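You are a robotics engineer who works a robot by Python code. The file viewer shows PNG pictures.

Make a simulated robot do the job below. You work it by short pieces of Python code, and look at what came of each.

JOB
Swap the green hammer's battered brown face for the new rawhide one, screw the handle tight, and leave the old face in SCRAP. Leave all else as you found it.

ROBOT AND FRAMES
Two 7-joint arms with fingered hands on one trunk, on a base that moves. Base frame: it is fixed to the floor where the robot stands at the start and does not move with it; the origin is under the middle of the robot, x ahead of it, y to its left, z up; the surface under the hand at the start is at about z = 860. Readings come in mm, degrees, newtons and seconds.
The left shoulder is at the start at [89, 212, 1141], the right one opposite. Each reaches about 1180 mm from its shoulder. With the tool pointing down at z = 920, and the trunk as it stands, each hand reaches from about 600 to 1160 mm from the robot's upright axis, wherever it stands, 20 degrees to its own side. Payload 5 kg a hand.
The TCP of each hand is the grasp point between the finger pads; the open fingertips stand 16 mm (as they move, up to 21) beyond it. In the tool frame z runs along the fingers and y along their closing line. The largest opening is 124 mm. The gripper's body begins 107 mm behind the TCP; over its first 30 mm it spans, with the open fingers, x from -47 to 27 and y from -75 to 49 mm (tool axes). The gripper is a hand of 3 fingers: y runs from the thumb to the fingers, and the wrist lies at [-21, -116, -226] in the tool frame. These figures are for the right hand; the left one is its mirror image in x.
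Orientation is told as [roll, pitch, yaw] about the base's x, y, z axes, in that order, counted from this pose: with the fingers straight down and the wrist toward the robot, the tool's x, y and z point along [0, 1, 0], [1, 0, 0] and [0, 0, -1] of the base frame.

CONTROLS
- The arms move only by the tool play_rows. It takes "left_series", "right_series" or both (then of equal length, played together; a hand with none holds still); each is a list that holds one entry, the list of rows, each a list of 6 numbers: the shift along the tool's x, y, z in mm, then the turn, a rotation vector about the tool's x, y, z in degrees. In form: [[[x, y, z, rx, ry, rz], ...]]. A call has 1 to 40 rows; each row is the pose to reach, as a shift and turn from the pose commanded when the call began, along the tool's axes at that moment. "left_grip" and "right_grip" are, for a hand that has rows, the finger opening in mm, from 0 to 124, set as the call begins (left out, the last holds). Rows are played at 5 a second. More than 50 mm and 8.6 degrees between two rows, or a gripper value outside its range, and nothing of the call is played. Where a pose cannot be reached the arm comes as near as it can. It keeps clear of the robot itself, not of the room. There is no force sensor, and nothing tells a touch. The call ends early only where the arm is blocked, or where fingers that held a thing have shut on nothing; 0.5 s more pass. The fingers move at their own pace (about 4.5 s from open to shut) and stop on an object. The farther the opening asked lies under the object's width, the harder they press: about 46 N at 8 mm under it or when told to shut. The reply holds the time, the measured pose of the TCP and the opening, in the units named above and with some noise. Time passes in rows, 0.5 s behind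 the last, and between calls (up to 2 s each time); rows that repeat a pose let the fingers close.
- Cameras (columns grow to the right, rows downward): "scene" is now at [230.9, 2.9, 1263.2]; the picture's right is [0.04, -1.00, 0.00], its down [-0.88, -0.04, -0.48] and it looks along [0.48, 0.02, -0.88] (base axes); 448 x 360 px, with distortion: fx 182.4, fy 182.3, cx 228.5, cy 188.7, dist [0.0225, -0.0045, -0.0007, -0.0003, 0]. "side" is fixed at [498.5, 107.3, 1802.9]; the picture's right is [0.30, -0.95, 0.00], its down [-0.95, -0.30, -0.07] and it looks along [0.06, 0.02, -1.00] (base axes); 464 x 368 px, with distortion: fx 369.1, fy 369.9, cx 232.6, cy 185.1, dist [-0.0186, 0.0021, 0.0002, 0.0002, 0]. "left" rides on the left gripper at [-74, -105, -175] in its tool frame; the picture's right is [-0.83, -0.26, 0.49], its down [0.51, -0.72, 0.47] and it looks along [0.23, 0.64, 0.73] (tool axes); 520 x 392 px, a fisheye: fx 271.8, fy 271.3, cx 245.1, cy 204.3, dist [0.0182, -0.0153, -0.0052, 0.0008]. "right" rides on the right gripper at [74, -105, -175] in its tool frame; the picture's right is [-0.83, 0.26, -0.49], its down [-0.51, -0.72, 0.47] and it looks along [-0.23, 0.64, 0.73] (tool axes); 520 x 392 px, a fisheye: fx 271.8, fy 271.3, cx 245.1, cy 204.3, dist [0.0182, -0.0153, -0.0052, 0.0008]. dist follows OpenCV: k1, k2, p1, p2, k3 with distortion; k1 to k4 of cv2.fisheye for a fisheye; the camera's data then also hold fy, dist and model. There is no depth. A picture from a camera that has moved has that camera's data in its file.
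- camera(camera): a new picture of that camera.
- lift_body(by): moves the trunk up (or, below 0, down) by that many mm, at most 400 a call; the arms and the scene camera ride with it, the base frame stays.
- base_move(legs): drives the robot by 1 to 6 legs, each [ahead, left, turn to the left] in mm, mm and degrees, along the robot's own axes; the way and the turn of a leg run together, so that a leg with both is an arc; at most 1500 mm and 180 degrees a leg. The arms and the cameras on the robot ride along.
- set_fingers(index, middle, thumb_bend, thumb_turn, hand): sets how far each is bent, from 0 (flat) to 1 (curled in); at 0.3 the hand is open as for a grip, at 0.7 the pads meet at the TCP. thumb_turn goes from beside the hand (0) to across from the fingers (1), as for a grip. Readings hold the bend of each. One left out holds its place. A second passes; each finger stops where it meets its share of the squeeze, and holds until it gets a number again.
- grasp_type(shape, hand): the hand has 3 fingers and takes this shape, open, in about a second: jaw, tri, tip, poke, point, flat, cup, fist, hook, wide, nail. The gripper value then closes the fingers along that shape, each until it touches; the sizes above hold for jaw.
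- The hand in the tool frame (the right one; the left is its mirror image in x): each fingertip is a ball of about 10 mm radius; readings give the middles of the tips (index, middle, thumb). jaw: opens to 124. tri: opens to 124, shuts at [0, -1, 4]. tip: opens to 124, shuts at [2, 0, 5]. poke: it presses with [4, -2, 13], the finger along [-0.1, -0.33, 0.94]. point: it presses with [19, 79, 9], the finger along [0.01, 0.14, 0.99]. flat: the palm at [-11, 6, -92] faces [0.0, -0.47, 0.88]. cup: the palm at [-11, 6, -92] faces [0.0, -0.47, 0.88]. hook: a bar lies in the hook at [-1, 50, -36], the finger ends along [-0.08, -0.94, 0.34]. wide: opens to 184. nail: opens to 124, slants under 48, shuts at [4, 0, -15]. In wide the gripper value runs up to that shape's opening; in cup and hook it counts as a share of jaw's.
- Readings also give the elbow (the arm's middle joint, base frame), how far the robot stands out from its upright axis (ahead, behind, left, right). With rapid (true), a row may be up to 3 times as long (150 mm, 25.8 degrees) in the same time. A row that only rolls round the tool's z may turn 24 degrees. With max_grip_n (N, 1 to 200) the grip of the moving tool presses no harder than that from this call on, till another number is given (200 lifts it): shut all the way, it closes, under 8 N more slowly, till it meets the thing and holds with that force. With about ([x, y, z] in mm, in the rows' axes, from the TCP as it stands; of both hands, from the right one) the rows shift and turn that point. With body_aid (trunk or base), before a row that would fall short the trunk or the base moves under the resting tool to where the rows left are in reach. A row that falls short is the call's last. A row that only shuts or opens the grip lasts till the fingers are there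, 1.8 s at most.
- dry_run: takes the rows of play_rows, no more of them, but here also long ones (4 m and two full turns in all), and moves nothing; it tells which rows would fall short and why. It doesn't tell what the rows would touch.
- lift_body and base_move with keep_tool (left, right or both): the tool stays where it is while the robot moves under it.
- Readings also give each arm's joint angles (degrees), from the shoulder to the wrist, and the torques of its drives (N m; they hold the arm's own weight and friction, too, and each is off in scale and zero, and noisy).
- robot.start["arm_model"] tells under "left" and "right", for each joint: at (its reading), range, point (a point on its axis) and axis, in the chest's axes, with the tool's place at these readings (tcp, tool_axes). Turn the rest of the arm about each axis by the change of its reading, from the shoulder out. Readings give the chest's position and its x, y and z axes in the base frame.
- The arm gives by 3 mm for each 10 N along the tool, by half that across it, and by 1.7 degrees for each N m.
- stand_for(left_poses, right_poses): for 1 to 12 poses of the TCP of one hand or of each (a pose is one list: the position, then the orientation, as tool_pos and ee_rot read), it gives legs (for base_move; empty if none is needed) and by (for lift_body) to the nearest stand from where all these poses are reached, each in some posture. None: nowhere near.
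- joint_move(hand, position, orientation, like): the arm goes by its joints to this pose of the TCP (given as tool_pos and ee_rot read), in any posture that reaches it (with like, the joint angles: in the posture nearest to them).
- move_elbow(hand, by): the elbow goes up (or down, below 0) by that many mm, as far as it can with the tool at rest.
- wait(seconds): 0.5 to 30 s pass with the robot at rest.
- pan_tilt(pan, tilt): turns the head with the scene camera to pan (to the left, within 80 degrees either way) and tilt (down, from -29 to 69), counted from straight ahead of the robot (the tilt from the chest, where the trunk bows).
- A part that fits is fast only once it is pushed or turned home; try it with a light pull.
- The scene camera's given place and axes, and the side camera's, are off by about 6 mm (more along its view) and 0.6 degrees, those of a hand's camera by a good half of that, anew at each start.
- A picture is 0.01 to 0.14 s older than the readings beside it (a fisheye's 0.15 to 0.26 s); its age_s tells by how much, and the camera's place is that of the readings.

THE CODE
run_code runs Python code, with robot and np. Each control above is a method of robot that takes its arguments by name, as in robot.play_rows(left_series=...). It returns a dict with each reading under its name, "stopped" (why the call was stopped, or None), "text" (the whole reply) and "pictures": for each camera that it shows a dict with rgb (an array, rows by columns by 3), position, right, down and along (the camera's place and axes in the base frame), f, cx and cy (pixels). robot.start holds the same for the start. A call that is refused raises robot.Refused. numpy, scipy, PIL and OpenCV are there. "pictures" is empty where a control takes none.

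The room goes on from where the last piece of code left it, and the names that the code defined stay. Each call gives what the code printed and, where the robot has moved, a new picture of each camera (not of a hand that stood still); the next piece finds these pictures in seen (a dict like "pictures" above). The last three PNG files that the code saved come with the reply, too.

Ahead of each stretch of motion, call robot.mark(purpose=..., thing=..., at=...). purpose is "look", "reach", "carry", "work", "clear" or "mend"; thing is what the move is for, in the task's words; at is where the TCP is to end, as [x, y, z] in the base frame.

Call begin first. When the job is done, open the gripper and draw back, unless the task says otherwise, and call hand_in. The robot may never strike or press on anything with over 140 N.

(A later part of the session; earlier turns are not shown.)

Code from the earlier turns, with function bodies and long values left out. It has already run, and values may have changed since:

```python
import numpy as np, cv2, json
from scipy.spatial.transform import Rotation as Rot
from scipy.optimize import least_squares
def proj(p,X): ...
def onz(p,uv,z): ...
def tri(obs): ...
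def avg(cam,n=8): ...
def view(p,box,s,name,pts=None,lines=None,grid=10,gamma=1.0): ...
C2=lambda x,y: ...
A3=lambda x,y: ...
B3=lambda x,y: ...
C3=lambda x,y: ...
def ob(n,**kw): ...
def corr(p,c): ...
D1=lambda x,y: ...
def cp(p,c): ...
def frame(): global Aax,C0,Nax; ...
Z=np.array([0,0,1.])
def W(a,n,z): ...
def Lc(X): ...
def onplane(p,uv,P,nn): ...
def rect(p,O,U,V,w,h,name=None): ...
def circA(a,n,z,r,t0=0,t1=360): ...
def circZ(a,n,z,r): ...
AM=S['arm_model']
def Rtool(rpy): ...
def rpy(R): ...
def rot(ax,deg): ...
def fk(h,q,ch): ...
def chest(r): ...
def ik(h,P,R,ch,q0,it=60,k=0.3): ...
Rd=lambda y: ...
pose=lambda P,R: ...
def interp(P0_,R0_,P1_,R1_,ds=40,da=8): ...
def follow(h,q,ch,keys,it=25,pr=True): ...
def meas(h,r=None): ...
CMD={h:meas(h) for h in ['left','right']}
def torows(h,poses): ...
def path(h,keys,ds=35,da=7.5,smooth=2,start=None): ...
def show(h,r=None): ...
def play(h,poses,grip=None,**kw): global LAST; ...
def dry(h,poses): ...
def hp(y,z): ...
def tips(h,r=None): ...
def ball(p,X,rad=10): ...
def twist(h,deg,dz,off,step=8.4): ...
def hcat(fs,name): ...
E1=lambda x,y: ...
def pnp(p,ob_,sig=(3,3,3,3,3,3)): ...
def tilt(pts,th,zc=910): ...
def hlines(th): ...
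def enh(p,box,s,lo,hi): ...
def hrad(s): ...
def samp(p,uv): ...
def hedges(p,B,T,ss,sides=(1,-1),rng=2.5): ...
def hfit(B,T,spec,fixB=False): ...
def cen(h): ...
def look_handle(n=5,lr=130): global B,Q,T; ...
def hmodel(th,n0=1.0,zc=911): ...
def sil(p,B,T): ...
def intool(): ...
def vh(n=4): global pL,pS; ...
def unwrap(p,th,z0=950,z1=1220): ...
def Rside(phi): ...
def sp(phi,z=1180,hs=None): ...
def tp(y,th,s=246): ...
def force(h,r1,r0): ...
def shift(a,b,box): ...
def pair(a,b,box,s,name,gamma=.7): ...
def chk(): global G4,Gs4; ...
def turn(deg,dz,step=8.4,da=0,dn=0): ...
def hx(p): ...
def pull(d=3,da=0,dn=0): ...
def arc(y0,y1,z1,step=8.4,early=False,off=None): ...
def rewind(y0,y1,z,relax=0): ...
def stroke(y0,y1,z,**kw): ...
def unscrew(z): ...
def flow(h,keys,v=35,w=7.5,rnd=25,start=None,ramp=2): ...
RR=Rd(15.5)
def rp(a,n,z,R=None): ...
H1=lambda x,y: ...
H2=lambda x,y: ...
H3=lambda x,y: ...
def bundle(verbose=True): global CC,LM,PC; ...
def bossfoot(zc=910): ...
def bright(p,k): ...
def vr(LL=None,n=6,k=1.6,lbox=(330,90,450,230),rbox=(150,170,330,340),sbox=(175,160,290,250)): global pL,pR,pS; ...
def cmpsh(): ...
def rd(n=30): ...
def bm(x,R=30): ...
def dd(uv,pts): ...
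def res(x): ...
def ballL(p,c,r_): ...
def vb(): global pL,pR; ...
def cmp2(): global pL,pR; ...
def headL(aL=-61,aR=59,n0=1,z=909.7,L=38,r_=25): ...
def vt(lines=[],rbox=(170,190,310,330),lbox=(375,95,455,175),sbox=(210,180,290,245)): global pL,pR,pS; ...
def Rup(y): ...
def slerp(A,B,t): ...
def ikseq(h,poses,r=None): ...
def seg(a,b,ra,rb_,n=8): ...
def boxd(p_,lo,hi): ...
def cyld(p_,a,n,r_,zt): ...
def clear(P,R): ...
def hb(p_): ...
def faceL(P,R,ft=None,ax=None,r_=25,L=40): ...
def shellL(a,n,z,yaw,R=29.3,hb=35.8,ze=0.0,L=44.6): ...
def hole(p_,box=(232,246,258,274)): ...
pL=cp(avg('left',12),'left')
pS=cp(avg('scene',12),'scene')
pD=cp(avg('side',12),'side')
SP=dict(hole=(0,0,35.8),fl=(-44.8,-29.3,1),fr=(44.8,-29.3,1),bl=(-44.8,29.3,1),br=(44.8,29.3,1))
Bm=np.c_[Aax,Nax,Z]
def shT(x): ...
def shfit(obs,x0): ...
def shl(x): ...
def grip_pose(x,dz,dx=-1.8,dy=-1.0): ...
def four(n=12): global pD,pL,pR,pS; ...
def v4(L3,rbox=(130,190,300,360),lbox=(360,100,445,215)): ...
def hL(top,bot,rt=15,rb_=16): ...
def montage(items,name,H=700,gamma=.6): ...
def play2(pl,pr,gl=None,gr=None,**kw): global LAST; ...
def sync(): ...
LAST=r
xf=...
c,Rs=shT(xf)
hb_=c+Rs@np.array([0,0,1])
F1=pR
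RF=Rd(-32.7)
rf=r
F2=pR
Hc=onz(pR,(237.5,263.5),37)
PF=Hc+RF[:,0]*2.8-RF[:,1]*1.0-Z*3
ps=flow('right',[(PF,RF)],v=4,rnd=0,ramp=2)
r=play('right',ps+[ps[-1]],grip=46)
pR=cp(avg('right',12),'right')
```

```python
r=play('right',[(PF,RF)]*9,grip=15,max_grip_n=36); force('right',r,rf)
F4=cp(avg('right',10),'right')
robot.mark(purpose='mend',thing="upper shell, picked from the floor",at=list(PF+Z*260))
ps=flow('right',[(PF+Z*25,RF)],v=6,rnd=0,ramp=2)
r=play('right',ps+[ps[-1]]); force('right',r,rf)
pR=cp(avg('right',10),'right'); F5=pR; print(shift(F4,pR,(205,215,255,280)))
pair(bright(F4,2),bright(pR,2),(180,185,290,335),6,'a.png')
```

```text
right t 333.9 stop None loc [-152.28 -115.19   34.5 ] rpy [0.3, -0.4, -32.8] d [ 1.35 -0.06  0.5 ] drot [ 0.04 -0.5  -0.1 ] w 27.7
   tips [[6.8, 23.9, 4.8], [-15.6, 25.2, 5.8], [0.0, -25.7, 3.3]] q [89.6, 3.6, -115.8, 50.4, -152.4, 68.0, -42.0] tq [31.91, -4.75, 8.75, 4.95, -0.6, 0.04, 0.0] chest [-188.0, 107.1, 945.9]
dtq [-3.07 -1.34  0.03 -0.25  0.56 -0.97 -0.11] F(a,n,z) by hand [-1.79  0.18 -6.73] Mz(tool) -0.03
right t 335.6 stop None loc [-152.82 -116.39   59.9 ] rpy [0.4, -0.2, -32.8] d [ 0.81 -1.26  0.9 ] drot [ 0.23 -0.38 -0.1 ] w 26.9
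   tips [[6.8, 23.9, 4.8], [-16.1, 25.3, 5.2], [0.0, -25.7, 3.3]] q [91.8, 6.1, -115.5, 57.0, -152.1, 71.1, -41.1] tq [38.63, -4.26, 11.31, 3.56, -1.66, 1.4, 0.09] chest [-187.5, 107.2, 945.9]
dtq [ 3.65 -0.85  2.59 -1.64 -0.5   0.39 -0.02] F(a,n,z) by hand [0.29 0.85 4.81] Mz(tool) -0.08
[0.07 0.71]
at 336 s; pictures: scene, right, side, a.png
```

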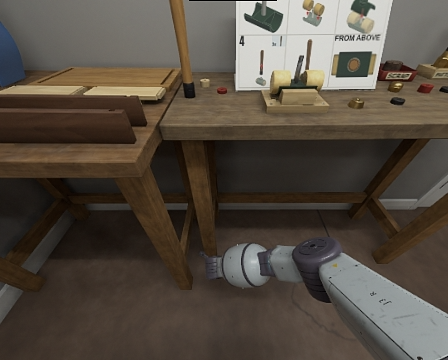

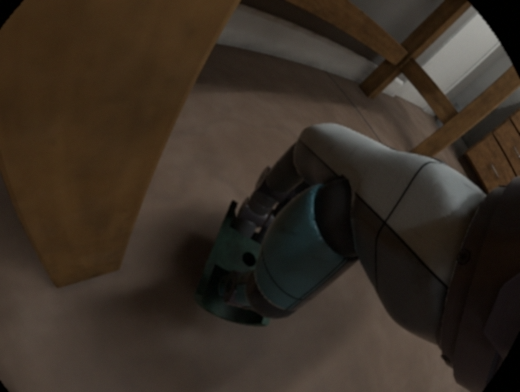

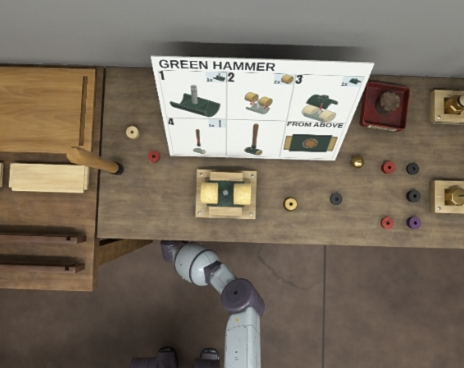

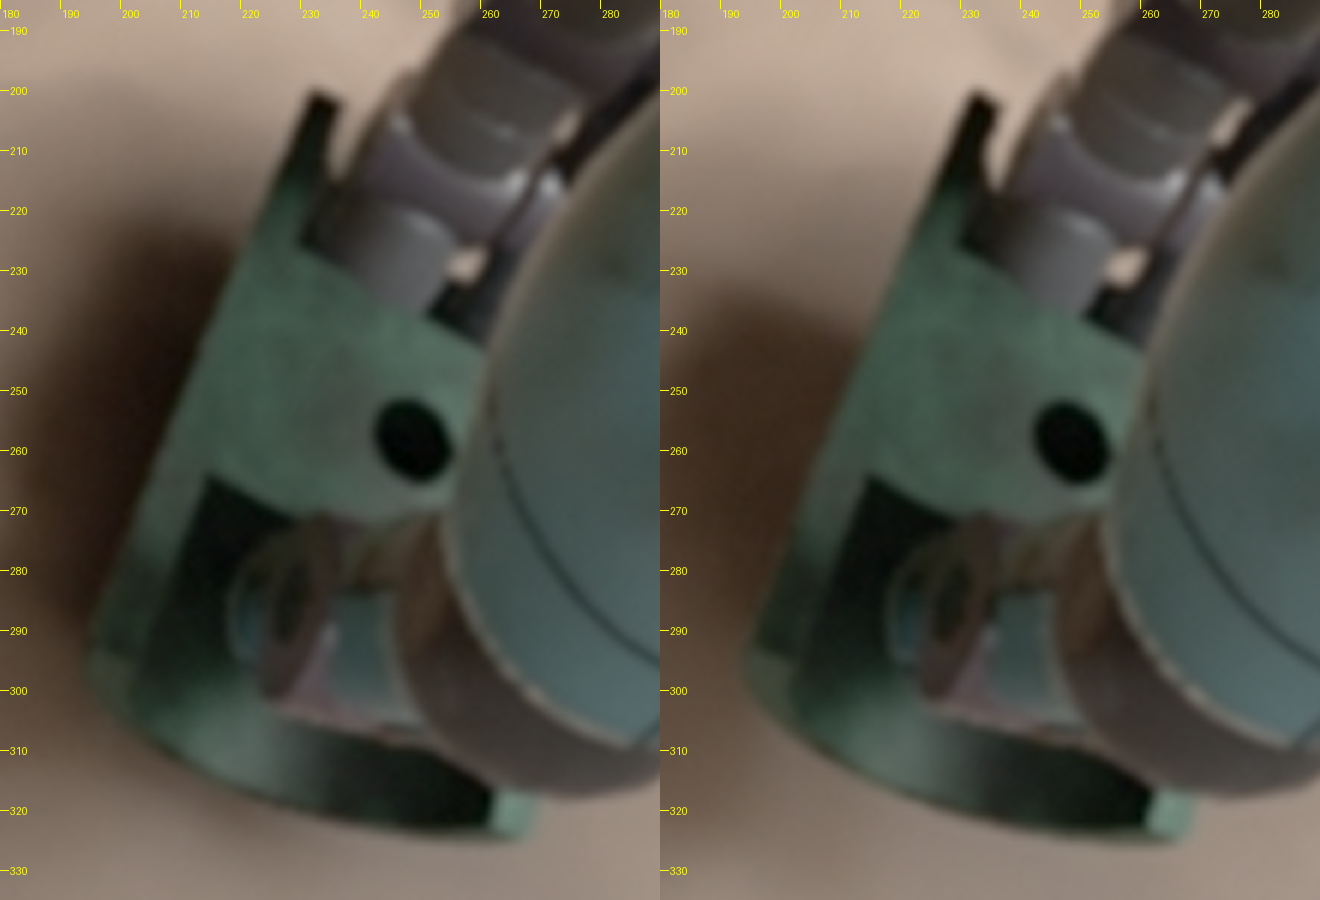

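```python
def iksols(h,P,R,ch,n=40,seed=0):
    rg=np.array(AM[h]['range']); rng=np.random.default_rng(seed); out=[]
    for i in range(n):
        q0=rg[:,0]+(rg[:,1]-rg[:,0])*(.1+.8*rng.random(7))
        def f(x):
            p,Rr,pts,axs=fk(h,x,ch); return np.r_[p-P,300*Rot.from_matrix(Rr@R.T).as_rotvec(),0.004*(x-q0)]
        s=least_squares(f,q0,bounds=(rg[:,0],rg[:,1]),max_nfev=60)
        if np.abs(s.fun[:6]).max()<1: out.append((s.x,fk(h,s.x,ch)[2]))
    return out
RUP=np.c_[Nax,-Aax,Z]; print(np.linalg.det(RUP))
ch=chest(LAST)
for q,pts in sorted(iksols('right',W(-200,-290,830),RUP,ch),key=lambda s:s[1][3][2])[::2]: print(q.round(0),Lc(pts[3]).round(0))
ps=flow('right',[(PF+Z*150,RF),(W(-110,-190,330),Rd(-5))],v=30); print(ikseq('right',ps)[-1][0].round(0))
```

```text
0.9999999999999999
[ 38.   6. -21. 122. -38.  57. -92.] [  76. -696.  454.]
[ 40.  10. -24. 122. -33.  54. -97.] [ 108. -682.  457.]
[ 40.  11. -25. 122. -32.  54. -98.] [ 117. -678.  458.]
[ 41.  13. -27. 122. 151. -52.  79.] [ 134. -669.  461.]
[  42.   14.  -28.  122.  -27.   51. -103.] [ 144. -664.  463.]
[ 33. -13.  -9. 122. 125. -72. 104.] [ -74. -733.  470.]
[ 46.  21. -34. 122. 164. -48.  67.] [ 197. -631.  480.]
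[ 32. -20.  -5. 122. -59.  78. -73.] [-121. -736.  485.]
[ 32. -23.  -3. 122. 119. -81. 109.] [-146. -736.  494.]
[  54.   29.  -44.  122.   -0.   47. -129.] [ 256. -581.  514.]
[  64.   36.  -57.  122. -164.  -48.   35.] [ 302. -524.  560.]
[  68.   38.  -61.  122.   21.   50. -149.] [ 313. -505.  577.]
[  83.   42.  -80.  122. -144.  -56.   16.] [ 339. -436.  645.]
[  97.   43.  -95.  122. -134.  -63.    6.] [ 342. -383.  703.]
[ -66.  141.   65.  122. -123.  -74.   -3.] [ 320. -318.  785.]
[ 123.   35. -126.  122.   62.   83.  172.] [ 292. -281.  837.]
[ 123.   35. -126.  122.   62.   83.  172.] [ 292. -281.  837.]
[ 115.   30. -122.  115. -157.   84.  -51.]
at 336 s; pictures: none, as the robot has not moved
```

```python
sols=iksols('right',W(-200,-290,790),RUP,ch)
qB=min(sols,key=lambda s:np.linalg.norm(s[0]-np.array([44,17,-31,122,-22,50,-108])))[0]
k0=[(PF+Z*130-Nax*8,RF),(W(-120,-210,320),Rd(-15))]
qA=ikseq('right',flow('right',k0,v=30))[-1][0]
keys=k0+[tuple(fk('right',qA+(qB-qA)*t,ch)[:2]) for t in (.2,.4,.6,.8)]+[(W(-200,-290,790),RUP)]
for P,R in keys: print(Lc(P).round(0),'z',(Bm.T@R[:,2]).round(2),'cam',Lc(P+R@np.array([74,-105,-175])).round(0),'wr',Lc(P+R@np.array([-21,-116,-226])).round(0))
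ps=flow('right',keys,v=32,w=7,rnd=40,ramp=3); print(len(ps)); dry('right',ps[:40])
```

```text
[-154. -123.  164.] z [ 0.  0. -1.] cam [-281. -138.  339.] wr [-226. -216.  390.]
[-120. -210.  320.] z [ 0.  0. -1.] cam [-237. -263.  495.] wr [-161. -321.  546.]
[-247. -384.  324.] z [-0.24 -0.58 -0.78] cam [-313. -319.  520.] wr [-221. -341.  573.]
[-358. -501.  441.] z [-0.45 -0.87 -0.22] cam [-351. -339.  586.] wr [-243. -339.  602.]
[-402. -507.  613.] z [-0.48 -0.77  0.42] cam [-327. -307.  650.] wr [-226. -323.  615.]
[-348. -413.  750.] z [-0.31 -0.41  0.86] cam [-236. -248.  665.] wr [-171. -307.  601.]
[-200. -290.  790.] z [0. 0. 1.] cam [ -95. -216.  615.] wr [ -84. -311.  564.]
43
40 every row is in reach
right fingertips at the last pose, as now bent (base frame): [[150.0, 294.0, 783.0], [127.0, 287.0, 780.0], [160.0, 246.0, 785.0]]
at 336 s; pictures: scene, side
```

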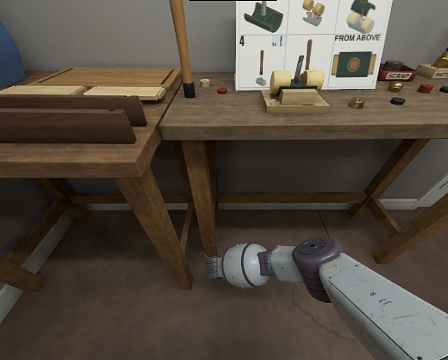

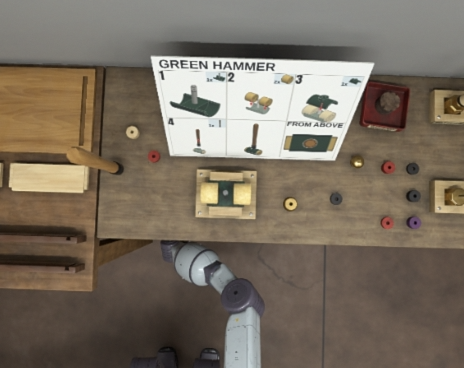

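```python
R1=Rd(25); ax=R1[:,1]+RUP[:,1]; ax/=np.linalg.norm(ax); WR=np.array([-21,-116,-226.])
sg=1 if (rot(ax,90)@R1)[:,2]@Nax<0 else -1
print(np.abs(rot(ax,180*sg)@R1-RUP).max())
w0=W(-90,-320,540); w2=W(-200,-290,790)+RUP@WR
keys=[(PF+Z*120-Nax*8,RF),(w0-R1@WR,R1)]
for t in np.arange(1,7)/6:
    R_=rot(ax,180*sg*t)@R1; keys.append((w0+(w2-w0)*t+np.sin(np.pi*t)*(Aax*70+Nax*50)-R_@WR,R_))
for P,R in keys: print(Lc(P).round(0),'z',(Bm.T@R[:,2]).round(2),'cam',Lc(P+R@np.array([74,-105,-175])).round(0),'wr',Lc(P+R@WR).round(0))
ps=flow('right',keys,v=36,w=7.6,rnd=40,ramp=2); print(len(ps)); dry('right',ps[-1::-2][::-1])
for (q,pts) in ikseq('right',ps)[::4]: print(Lc(pts[3]).round(0),q.round(0))
```

```text
2.220446049250313e-16
[-154. -123.  154.] z [ 0.  0. -1.] cam [-281. -138.  329.] wr [-226. -216.  380.]
[-130. -209.  314.] z [ 0.  0. -1.] cam [-186. -325.  489.] wr [ -90. -320.  540.]
[-172. -275.  319.] z [-0.32 -0.38 -0.87] cam [-160. -311.  533.] wr [ -54. -294.  544.]
[-213. -335.  384.] z [-0.56 -0.66 -0.5 ] cam [-130. -287.  579.] wr [ -27. -274.  548.]
[-241. -372.  493.] z [-0.65 -0.76 -0.  ] cam [-103. -259.  617.] wr [ -17. -265.  552.]
[-249. -377.  618.] z [-0.56 -0.66  0.5 ] cam [ -86. -234.  638.] wr [ -25. -271.  556.]
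[-234. -347.  726.] z [-0.32 -0.38  0.87] cam [ -83. -219.  637.] wr [ -50. -288.  560.]
[-200. -290.  790.] z [-0. -0.  1.] cam [ -95. -216.  615.] wr [ -84. -311.  564.]
37
19 right hand would fall short: row 6, 7 (row 6: joint 3, 5 at its end (1 is at the shoulder); short by 10.0 mm and 3.0 degrees; another posture of the arm reaches the last pose; with body_aid the robot looks for a place from which the rows are in reach)
right fingertips at the last pose, as now bent (base frame): [[190.0, 268.0, 794.0], [167.0, 262.0, 794.0], [196.0, 218.0, 792.0]]
[  68. -329.  606.] [  93.    7. -115.   59. -152.   72.  -41.]
[ 146. -291.  671.] [ 102.   16. -117.   85. -153.   81.  -43.]
[ 220. -272.  753.] [ 113.   25. -126.  106. -164.   73.  -55.]
[ 276. -277.  815.] [ 121.   32. -130.  116. -165.   54.  -65.]
[ 297. -285.  836.] [ 124.   35. -132.  115. -147.   25.  -66.]
[ 253. -250.  901.] [ 134.   28. -146.  114. -135.  -10.  -57.]
[ 237. -242.  917.] [ 136.   26. -150.  113. -136.  -39.  -42.]
[ 248. -248.  899.] [ 133.   28. -146.  114. -134.  -61.  -29.]
[ 259. -257.  865.] [ 128.   30. -139.  116. -126.  -78.  -18.]
[ 262. -264.  837.] [ 124.   30. -133.  118. -118.  -89.  -10.]
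at 336 s; pictures: scene, side
```

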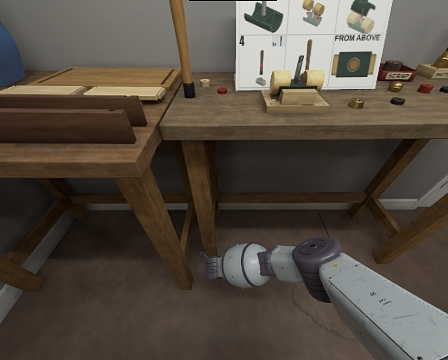

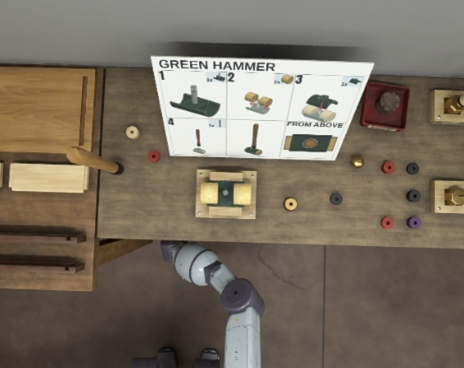

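```python
def flipkeys(y1,w0,PE,bulge):
    R1=Rd(y1); ax=R1[:,1]+RUP[:,1]; ax/=np.linalg.norm(ax); sg=1 if (rot(ax,90)@R1)[:,2]@Nax<0 else -1
    w2=PE+RUP@WR; keys=[(PF+Z*120-Nax*8,RF),(w0-R1@WR,R1)]
    for t in np.arange(1,7)/6:
        R_=rot(ax,180*sg*t)@R1; keys.append((w0+(w2-w0)*t+np.sin(np.pi*t)*bulge-R_@WR,R_))
    return keys
keys=flipkeys(-15,W(-130,-340,520),W(-200,-320,800),Aax*70+Nax*15)
for P,R in keys: print(Lc(P).round(0),'z',(Bm.T@R[:,2]).round(2),'cam',Lc(P+R@np.array([74,-105,-175])).round(0),'wr',Lc(P+R@WR).round(0))
ps=flow('right',keys,v=34,w=7.2,rnd=40,ramp=2); print(len(ps)); dry('right',ps)
for (q,pts) in ikseq('right',ps)[::4]: print(Lc(pts[3]).round(0),q.round(0))
```

```text
[-154. -123.  154.] z [ 0.  0. -1.] cam [-281. -138.  329.] wr [-226. -216.  380.]
[ -89. -229.  294.] z [ 0.  0. -1.] cam [-206. -282.  469.] wr [-130. -340.  520.]
[-155. -284.  288.] z [-0.43 -0.25 -0.87] cam [-181. -285.  504.] wr [ -87. -333.  529.]
[-222. -336.  347.] z [-0.75 -0.43 -0.5 ] cam [-152. -282.  545.] wr [ -54. -327.  538.]
[-271. -372.  457.] z [-0.87 -0.5   0.  ] cam [-125. -274.  585.] wr [ -37. -326.  547.]
[-285. -381.  591.] z [-0.75 -0.43  0.5 ] cam [-104. -264.  614.] wr [ -39. -328.  556.]
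[-260. -362.  716.] z [-0.43 -0.25  0.87] cam [ -94. -253.  628.] wr [ -57. -333.  565.]
[-200. -320.  800.] z [-0. -0.  1.] cam [ -95. -246.  625.] wr [ -84. -341.  574.]
36
36 every row is in reach
right fingertips at the last pose, as now bent (base frame): [[162.0, 260.0, 804.0], [138.0, 254.0, 804.0], [167.0, 210.0, 802.0]]
[  67. -330.  605.] [  93.    7. -115.   59. -152.   72.  -41.]
[ 149. -295.  666.] [ 101.   17. -116.   85. -152.   84.  -40.]
[ 242. -293.  730.] [ 109.   28. -121.  111. -157.   89.  -41.]
[ 299. -325.  736.] [ 107.   36. -117.  116. -153.   67.  -42.]
[ 336. -353.  739.] [ 106.   42. -114.  118. -141.   41.  -46.]
[ 336. -330.  786.] [ 114.   41. -123.  119. -115.   11.  -57.]
[ 275. -266.  867.] [ 129.   32. -142.  120. -121.  -29.  -35.]
[ 281. -271.  855.] [ 127.   33. -139.  120. -125.  -53.  -23.]
[ 288. -283.  823.] [ 122.   34. -132.  121. -124.  -74.  -15.]
at 336 s; pictures: scene, side
```

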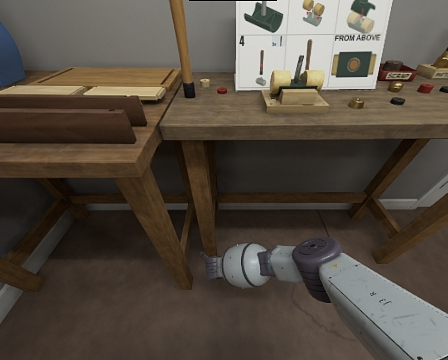

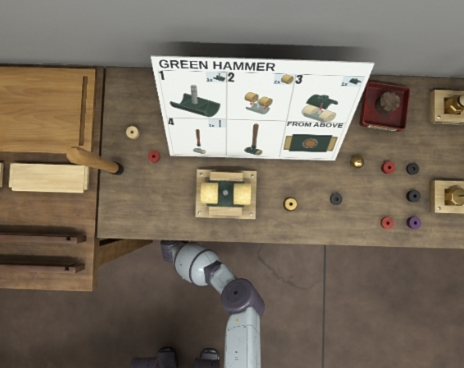

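```python
robot.mark(purpose='mend',thing="upper shell, picked from the floor",at=list(keys[-1][0]))
r=play('right',ps+[ps[-1]]); print(Lc(np.array(r['right_elbow'])))
pR=cp(avg('right',10),'right'); print(hole(pR,(236,244,258,272)),hole(F5,(236,244,258,272)))
pair(bright(F5,2),bright(pR,2),(180,185,290,335),6,'a.png')
```

```text
right t 343.4 stop None loc [-197.99 -323.35  797.3 ] rpy [179.7, 0.1, 105.4] d [ 2.01 -3.35 -2.7 ] drot [-0.02 -0.32 -0.1 ] w 27.7
   tips [[6.8, 23.9, 4.8], [-14.4, 25.5, 4.8], [0.0, -25.7, 3.3]] q [112.5, 38.0, -119.7, 122.3, -125.8, -76.7, -7.5] tq [31.89, 5.77, 15.26, 11.54, -0.63, -1.93, -0.15] chest [-187.5, 107.2, 945.8]
[ 314.31 -316.03  772.8 ]
(array([250.38, 262.15]), 52) (array([248.46, 258.81]), 137)
at 343 s; pictures: scene, right, side, a.png
```

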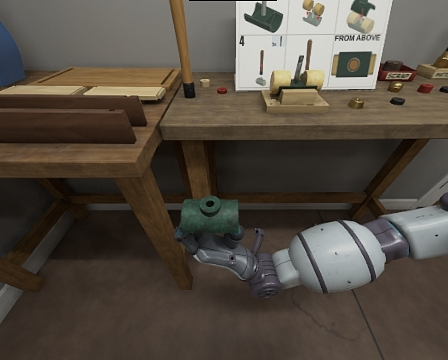

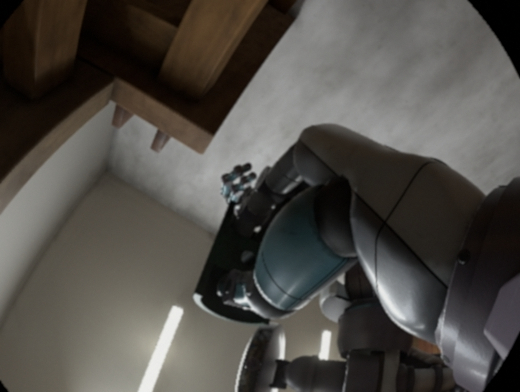

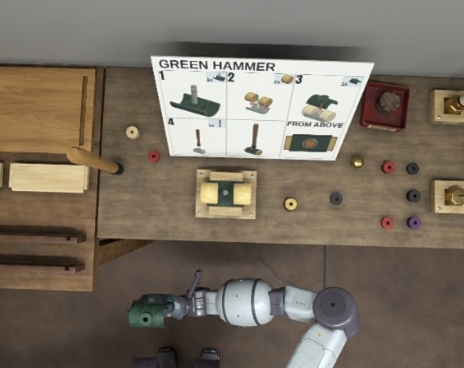

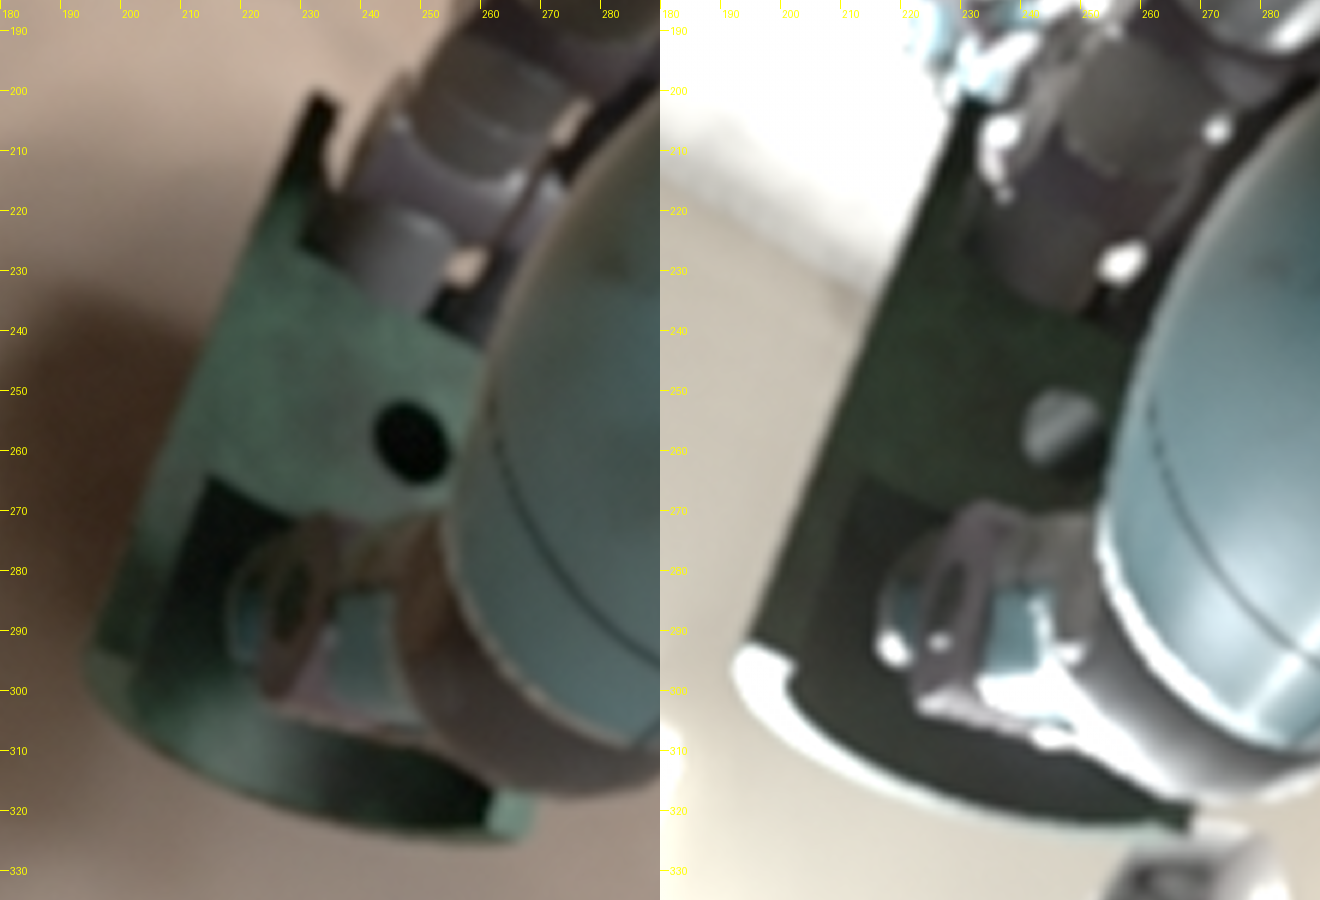

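```python
r=robot.lift_body(by=200); LAST=r; sync(); print(r['stopped'],Lc(CMD['right'][0]),r['right_ee_rot'],Lc(CMD['left'][0]),r['left_ee_rot'],Lc(np.array(r['right_elbow'])),Lc(np.array(r['left_elbow'])),r['right_width'])
PRt=CMD['right'][0]
ps=flow('left',[(PRt+Z*150-Aax*60,Rd(5)),(PRt+Z*70,RR),(PRt,RR),(PRt+Z*50,RR),(W(0,0,1000),RR),(W(0,0,915),RR)],v=50,rnd=0)
dry('left',ps)
four(12)
x0=np.r_[Lc(PRt+CMD['right'][1]@np.array([-2.8,1,-3])),0,0,0]
print([proj(p_,W(*x0[:3])).round(0) for p_ in (pR,pL,pS,pD)])
def around(p_,X,hw,hh=None):
    u,v=np.ravel(proj(p_,X)); hh=hh or hw; return (int(u-hw),int(v-hh),int(u-hw)+2*hw,int(v-hh)+2*hh)
def vsh(x,lines=True,extra=[],k=(1.5,1.3,1.3,1.3)):
    c,Rs=shT(x); c=c+Rs[:,2]*12; L_=(shl(x) if lines else [])+list(extra); it=[]
    for p_,kk in zip((pR,pL,pS,pD),k):
        hw=int(68*p_['f']/np.linalg.norm(c-p_['position'])); it.append((bright(p_,kk),around(p_,c,hw),L_))
    montage(it[:2],'a.png',H=750); montage(it[2:],'b.png',H=750)
vsh(x0)
```

```text
None [-199.29 -324.65  998.  ] [179.6, 0.0, 105.5] [-540.13 -388.04 1209.8 ] [-0.1, 0.1, -29.3] [ 333.18 -463.12  866.  ] [-852.32 -770.82 1213.6 ] 27.7
22 left hand would fall short: row 10, 11, 14, 15, 16, 17, 18, 19, 20, 21, 22 (row 10: joint 2, 4 at its end (1 is at the shoulder); short by 22.0 mm and 0.0 degrees; another posture of the arm reaches the last pose; with body_aid the robot looks for a place from which the rows are in reach)
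left fingertips at the last pose, as now bent (base frame): [[562.0, 132.0, 912.0], [557.0, 154.0, 913.0], [491.0, 120.0, 913.0]]
[array([249., 260.]), array([340., 122.]), array([212., 198.]), array([126., 343.])]
at 346 s; pictures: scene, right, left, side, a.png, b.png
```

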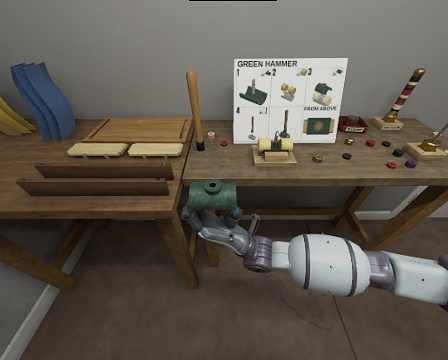

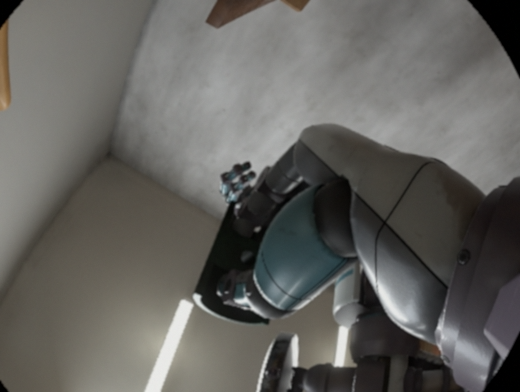

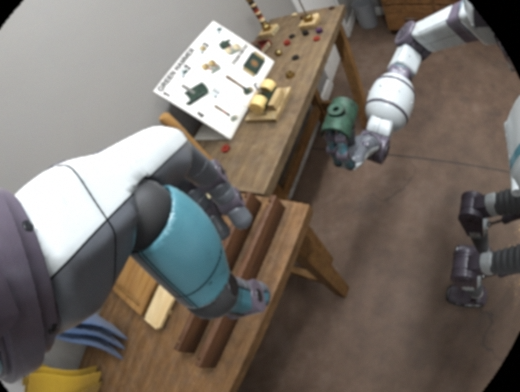

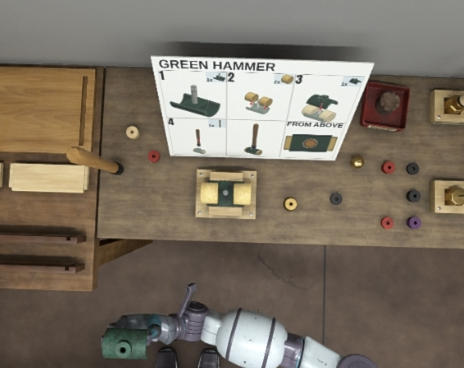

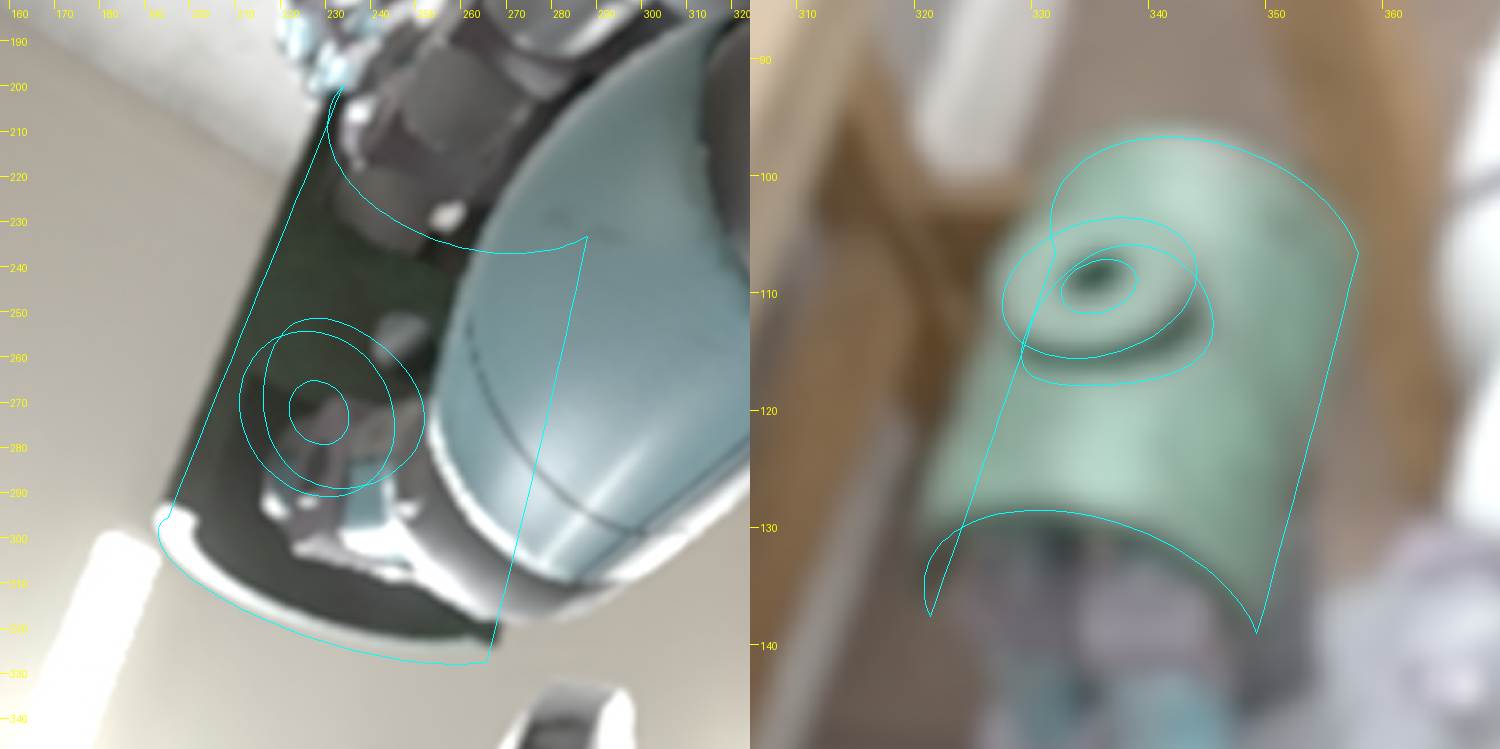

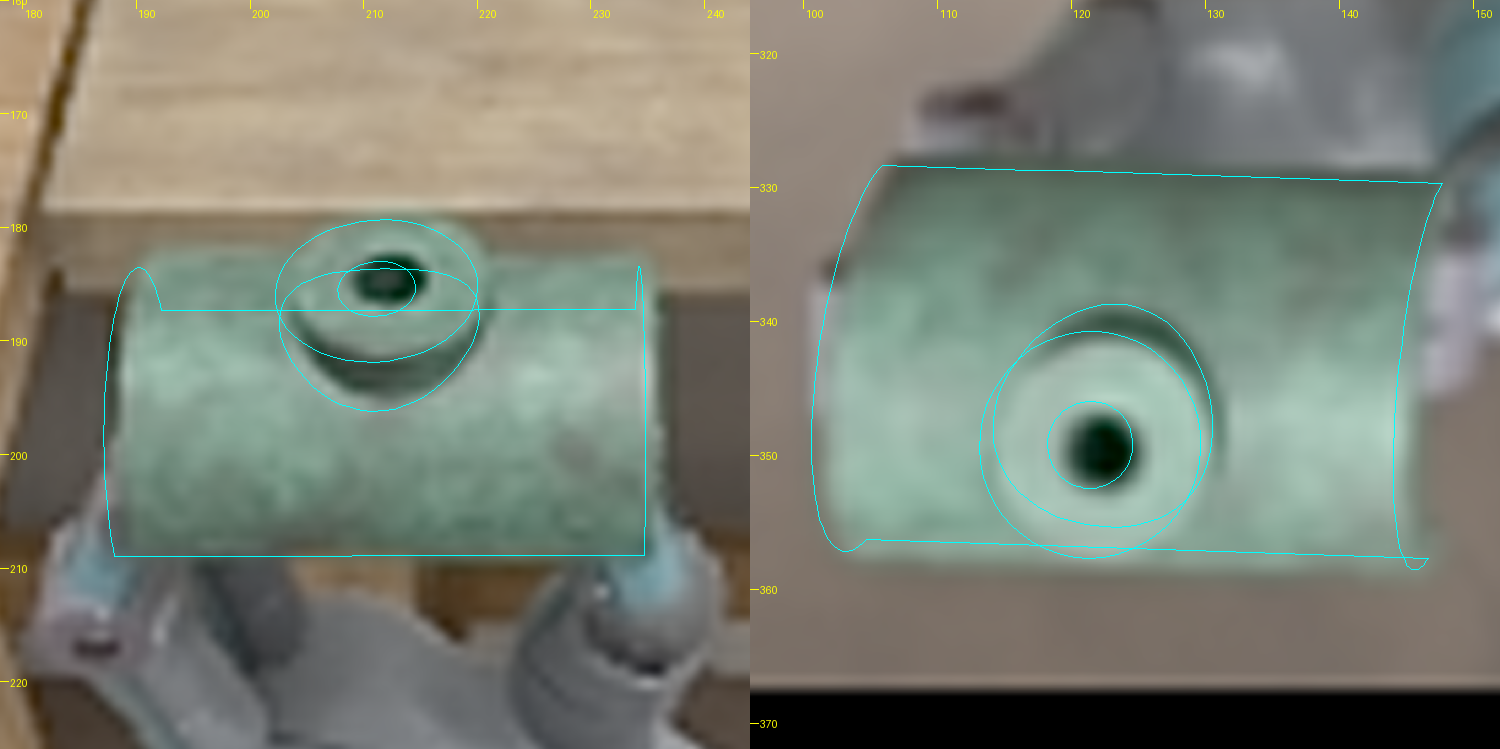

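```python
for HO in (W(-200,-255,1000),W(-100,-255,1000),W(-30,-255,1000)):
    ps=flow('left',[(HO+Z*130-Aax*80,Rd(5)),(HO+Z*70,RR),(HO,RR),(HO+Z*50,RR),(W(0,0,1000),RR),(W(0,0,915),RR)],v=45,rnd=0)
    dry('left',ps)
    for (q,pts),(P,R) in list(zip(ikseq('left',ps),ps))[::-4][::-1]: print('  ',Lc(P).round(0),Lc(pts[3]).round(0),q.round(0))
```

```text
23 every row is in reach
left fingertips at the last pose, as now bent (base frame): [[562.0, 132.0, 912.0], [557.0, 154.0, 913.0], [491.0, 120.0, 913.0]]
   [-464. -349. 1186.] [-822. -767. 1322.] [ 56. 112.  10. 132. 123. -62.   9.]
   [-311. -271. 1139.] [-622. -684. 1550.] [ 32. 148.  22. 135. 113. -32.  52.]
   [-200. -255. 1027.] [-223. -663. 1586.] [ 30. 198.  17. 137. 113.   2.  92.]
   [-138. -176. 1035.] [-264. -581. 1579.] [ 19. 192.  23. 123. 117. -12.  86.]
   [ -29.  -37. 1007.] [-246. -446. 1501.] [ -0. 194.  27.  96. 122. -25.  78.]
   [  0.   0. 915.] [-191. -402. 1433.] [-10. 202.  22.  88. 120. -21.  83.]
24 every row is in reach
left fingertips at the last pose, as now bent (base frame): [[562.0, 132.0, 912.0], [557.0, 154.0, 913.0], [491.0, 120.0, 913.0]]
   [-418. -343. 1183.] [-792. -759. 1383.] [ 49. 120.  16. 135. 124. -54.  14.]
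   [-255. -283. 1147.] [-567. -684. 1577.] [ 32. 155.  26. 135. 119. -28.  51.]
   [-103. -255. 1072.] [-273. -659. 1600.] [ 29. 191.  32. 128. 127. -17.  82.]
   [ -81. -206. 1040.] [-226. -612. 1576.] [ 23. 197.  29. 122. 128. -14.  82.]
   [ -17.  -43. 1009.] [-221. -461. 1502.] [  1. 198.  26.  96. 128. -24.  75.]
   [  0.   0. 915.] [-175. -412. 1432.] [ -9. 204.  19.  88. 127. -19.  78.]
25 every row is in reach
left fingertips at the last pose, as now bent (base frame): [[562.0, 132.0, 912.0], [557.0, 154.0, 913.0], [491.0, 120.0, 913.0]]
   [-526. -384. 1207.] [-855. -754. 1207.] [ 82.  98.  -6. 128. 124. -81.  -1.]
   [-373. -336. 1179.] [-754. -745. 1439.] [ 43. 127.  20. 136. 124. -47.  21.]
   [-205. -284. 1148.] [-509. -679. 1597.] [ 31. 162.  30. 133. 124. -25.  53.]
   [ -48. -255. 1084.] [-253. -657. 1595.] [ 28. 193.  37. 123. 134. -20.  77.]
   [ -26. -220. 1043.] [-197. -626. 1569.] [ 24. 200.  34. 119. 136. -17.  80.]
   [  -5.  -47. 1009.] [-204. -469. 1500.] [  2. 200.  25.  95. 133. -23.  72.]
   [  0.   0. 915.] [-165. -417. 1432.] [ -9. 205.  18.  88. 132. -18.  75.]
at 346 s; pictures: scene, side
```

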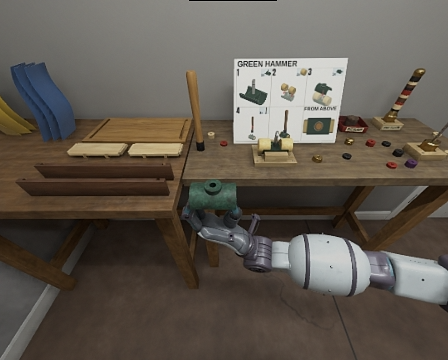

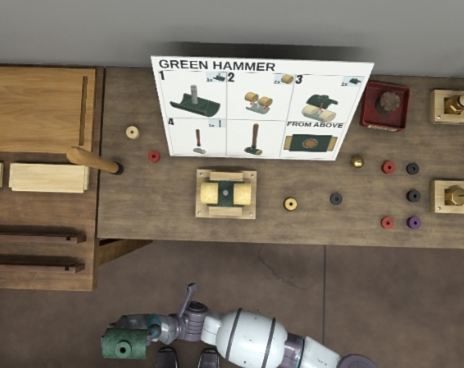

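```python
HO=W(-120,-255,1000)
sols=iksols('left',HO+Z*75,RR,chest(LAST),n=50)
for q,pts in sorted(sols,key=lambda s:s[1][3][2])[::3]: print(q.round(0),Lc(pts[3]).round(0))
print(LAST['left_joint angles'])
robot.mark(purpose='mend',thing="upper shell, passed to the left hand",at=list(HO))
ps=flow('right',[(HO,RUP)],v=20,rnd=0); r=play('right',ps); print(Lc(np.array(r['right_elbow'])))
```

```text
[ 123.   24.  -66.  129. -114.  115.  -88.] [-549. -280. 1151.]
[ 124.   24.  -66.  129.   66. -115.   92.] [-549. -280. 1151.]
[ 127.   26.  -69.  129.   68. -112.   94.] [-558. -285. 1177.]
[ 131.   27.  -73.  129.   70. -108.   95.] [-566. -292. 1203.]
[148.  29. -90. 129.  78. -92. 100.] [-583. -332. 1316.]
[ 158.   28. -100.  129.  -99.   83.  -78.] [-577. -365. 1380.]
[ 167.   26. -108.  129.   84.  -75.  103.] [-564. -398. 1432.]
[87.2, 100.1, -12.4, 126.4, 126.2, -81.3, -5.3]
right t 348.6 stop None loc [-120.18 -256.1  1000.6 ] rpy [-180.1, -0.3, 105.6] d [-0.18 -1.1   0.6 ] drot [ 0.32 -0.02  0.1 ] w 27.7
   tips [[6.8, 23.9, 4.8], [-15.0, 23.9, 5.1], [0.5, -25.5, 3.4]] q [80.8, 47.6, -85.0, 110.8, -141.5, -70.4, 24.2] tq [31.6, 11.26, 18.3, 12.11, 0.31, -2.03, -0.26] chest [-237.6, 93.3, 1148.8]
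[ 372.36 -474.51  902.4 ]
at 349 s; pictures: scene, right, side
```

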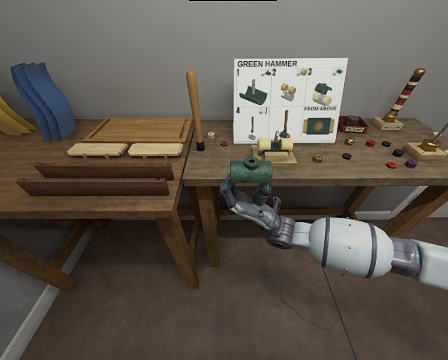

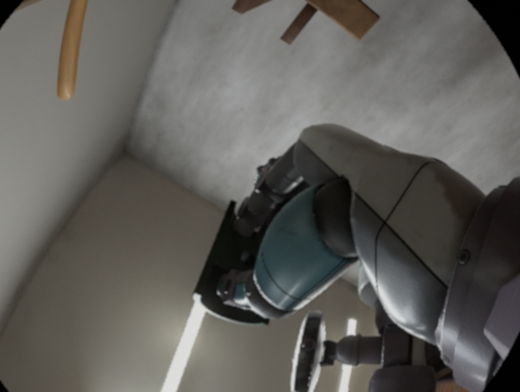

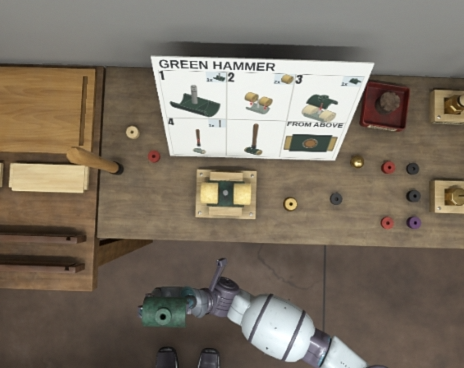

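```python
ch=chest(LAST); qA=np.array(LAST['left_joint angles']); PL0=HO+Z*90
sols=iksols('left',PL0,RR,ch,n=40); qB=min(sols,key=lambda s:np.linalg.norm(s[0]-np.array([143,29,-85,129,76,-97,99])))[0]; print(qB.round(0))
tr=np.array([Lc(fk('left',qA+(qB-qA)*t,ch)[0]) for t in np.linspace(0,1,9)]); print(tr.round(0))
Vho=four(12)
if tr[:,2].min()>1080 and tr[:,1].max()<-130:
    r=robot.joint_move(hand='left',position=[float(v) for v in PL0],orientation=[0,0,15.5],like=[float(v) for v in qB]); LAST=r
    CMD['left']=(PL0,RR); show('left'); print(Lc(np.array(r['left_elbow'])))
    Vho2=four(12); x0=np.r_[Lc(meas('right')[0]+RUP@np.array([-2.0,0,-2])),0,0,0]; vsh(x0,lines=False)
```

```text
[155.  29. -95. 128.  81. -87. 100.]
[[-541. -388. 1210.]
 [-512. -358. 1183.]
 [-463. -327. 1163.]
 [-402. -301. 1150.]
 [-333. -283. 1142.]
 [-264. -274. 1133.]
 [-202. -269. 1121.]
 [-153. -265. 1106.]
 [-120. -255. 1090.]]
left t 353.2 stop None loc [-119.6  -254.39 1088.8 ] rpy [0.0, -0.1, 15.3] d [ 0.4   0.61 -1.2 ] drot [ 0.03 -0.1  -0.2 ] w 52.9
   tips [[-7.6, 35.2, 5.2], [14.8, 35.7, 4.2], [0.0, -37.3, 3.0]] q [152.4, 29.3, -92.7, 128.4, 80.2, -89.0, 99.2] tq [32.92, -1.05, 12.72, -7.62, -1.16, 0.09, 0.08] chest [-238.8, 93.1, 1150.7]
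[-585.65 -348.23 1347.5 ]
at 353 s; pictures: scene, left, side, a.png, b.png
```

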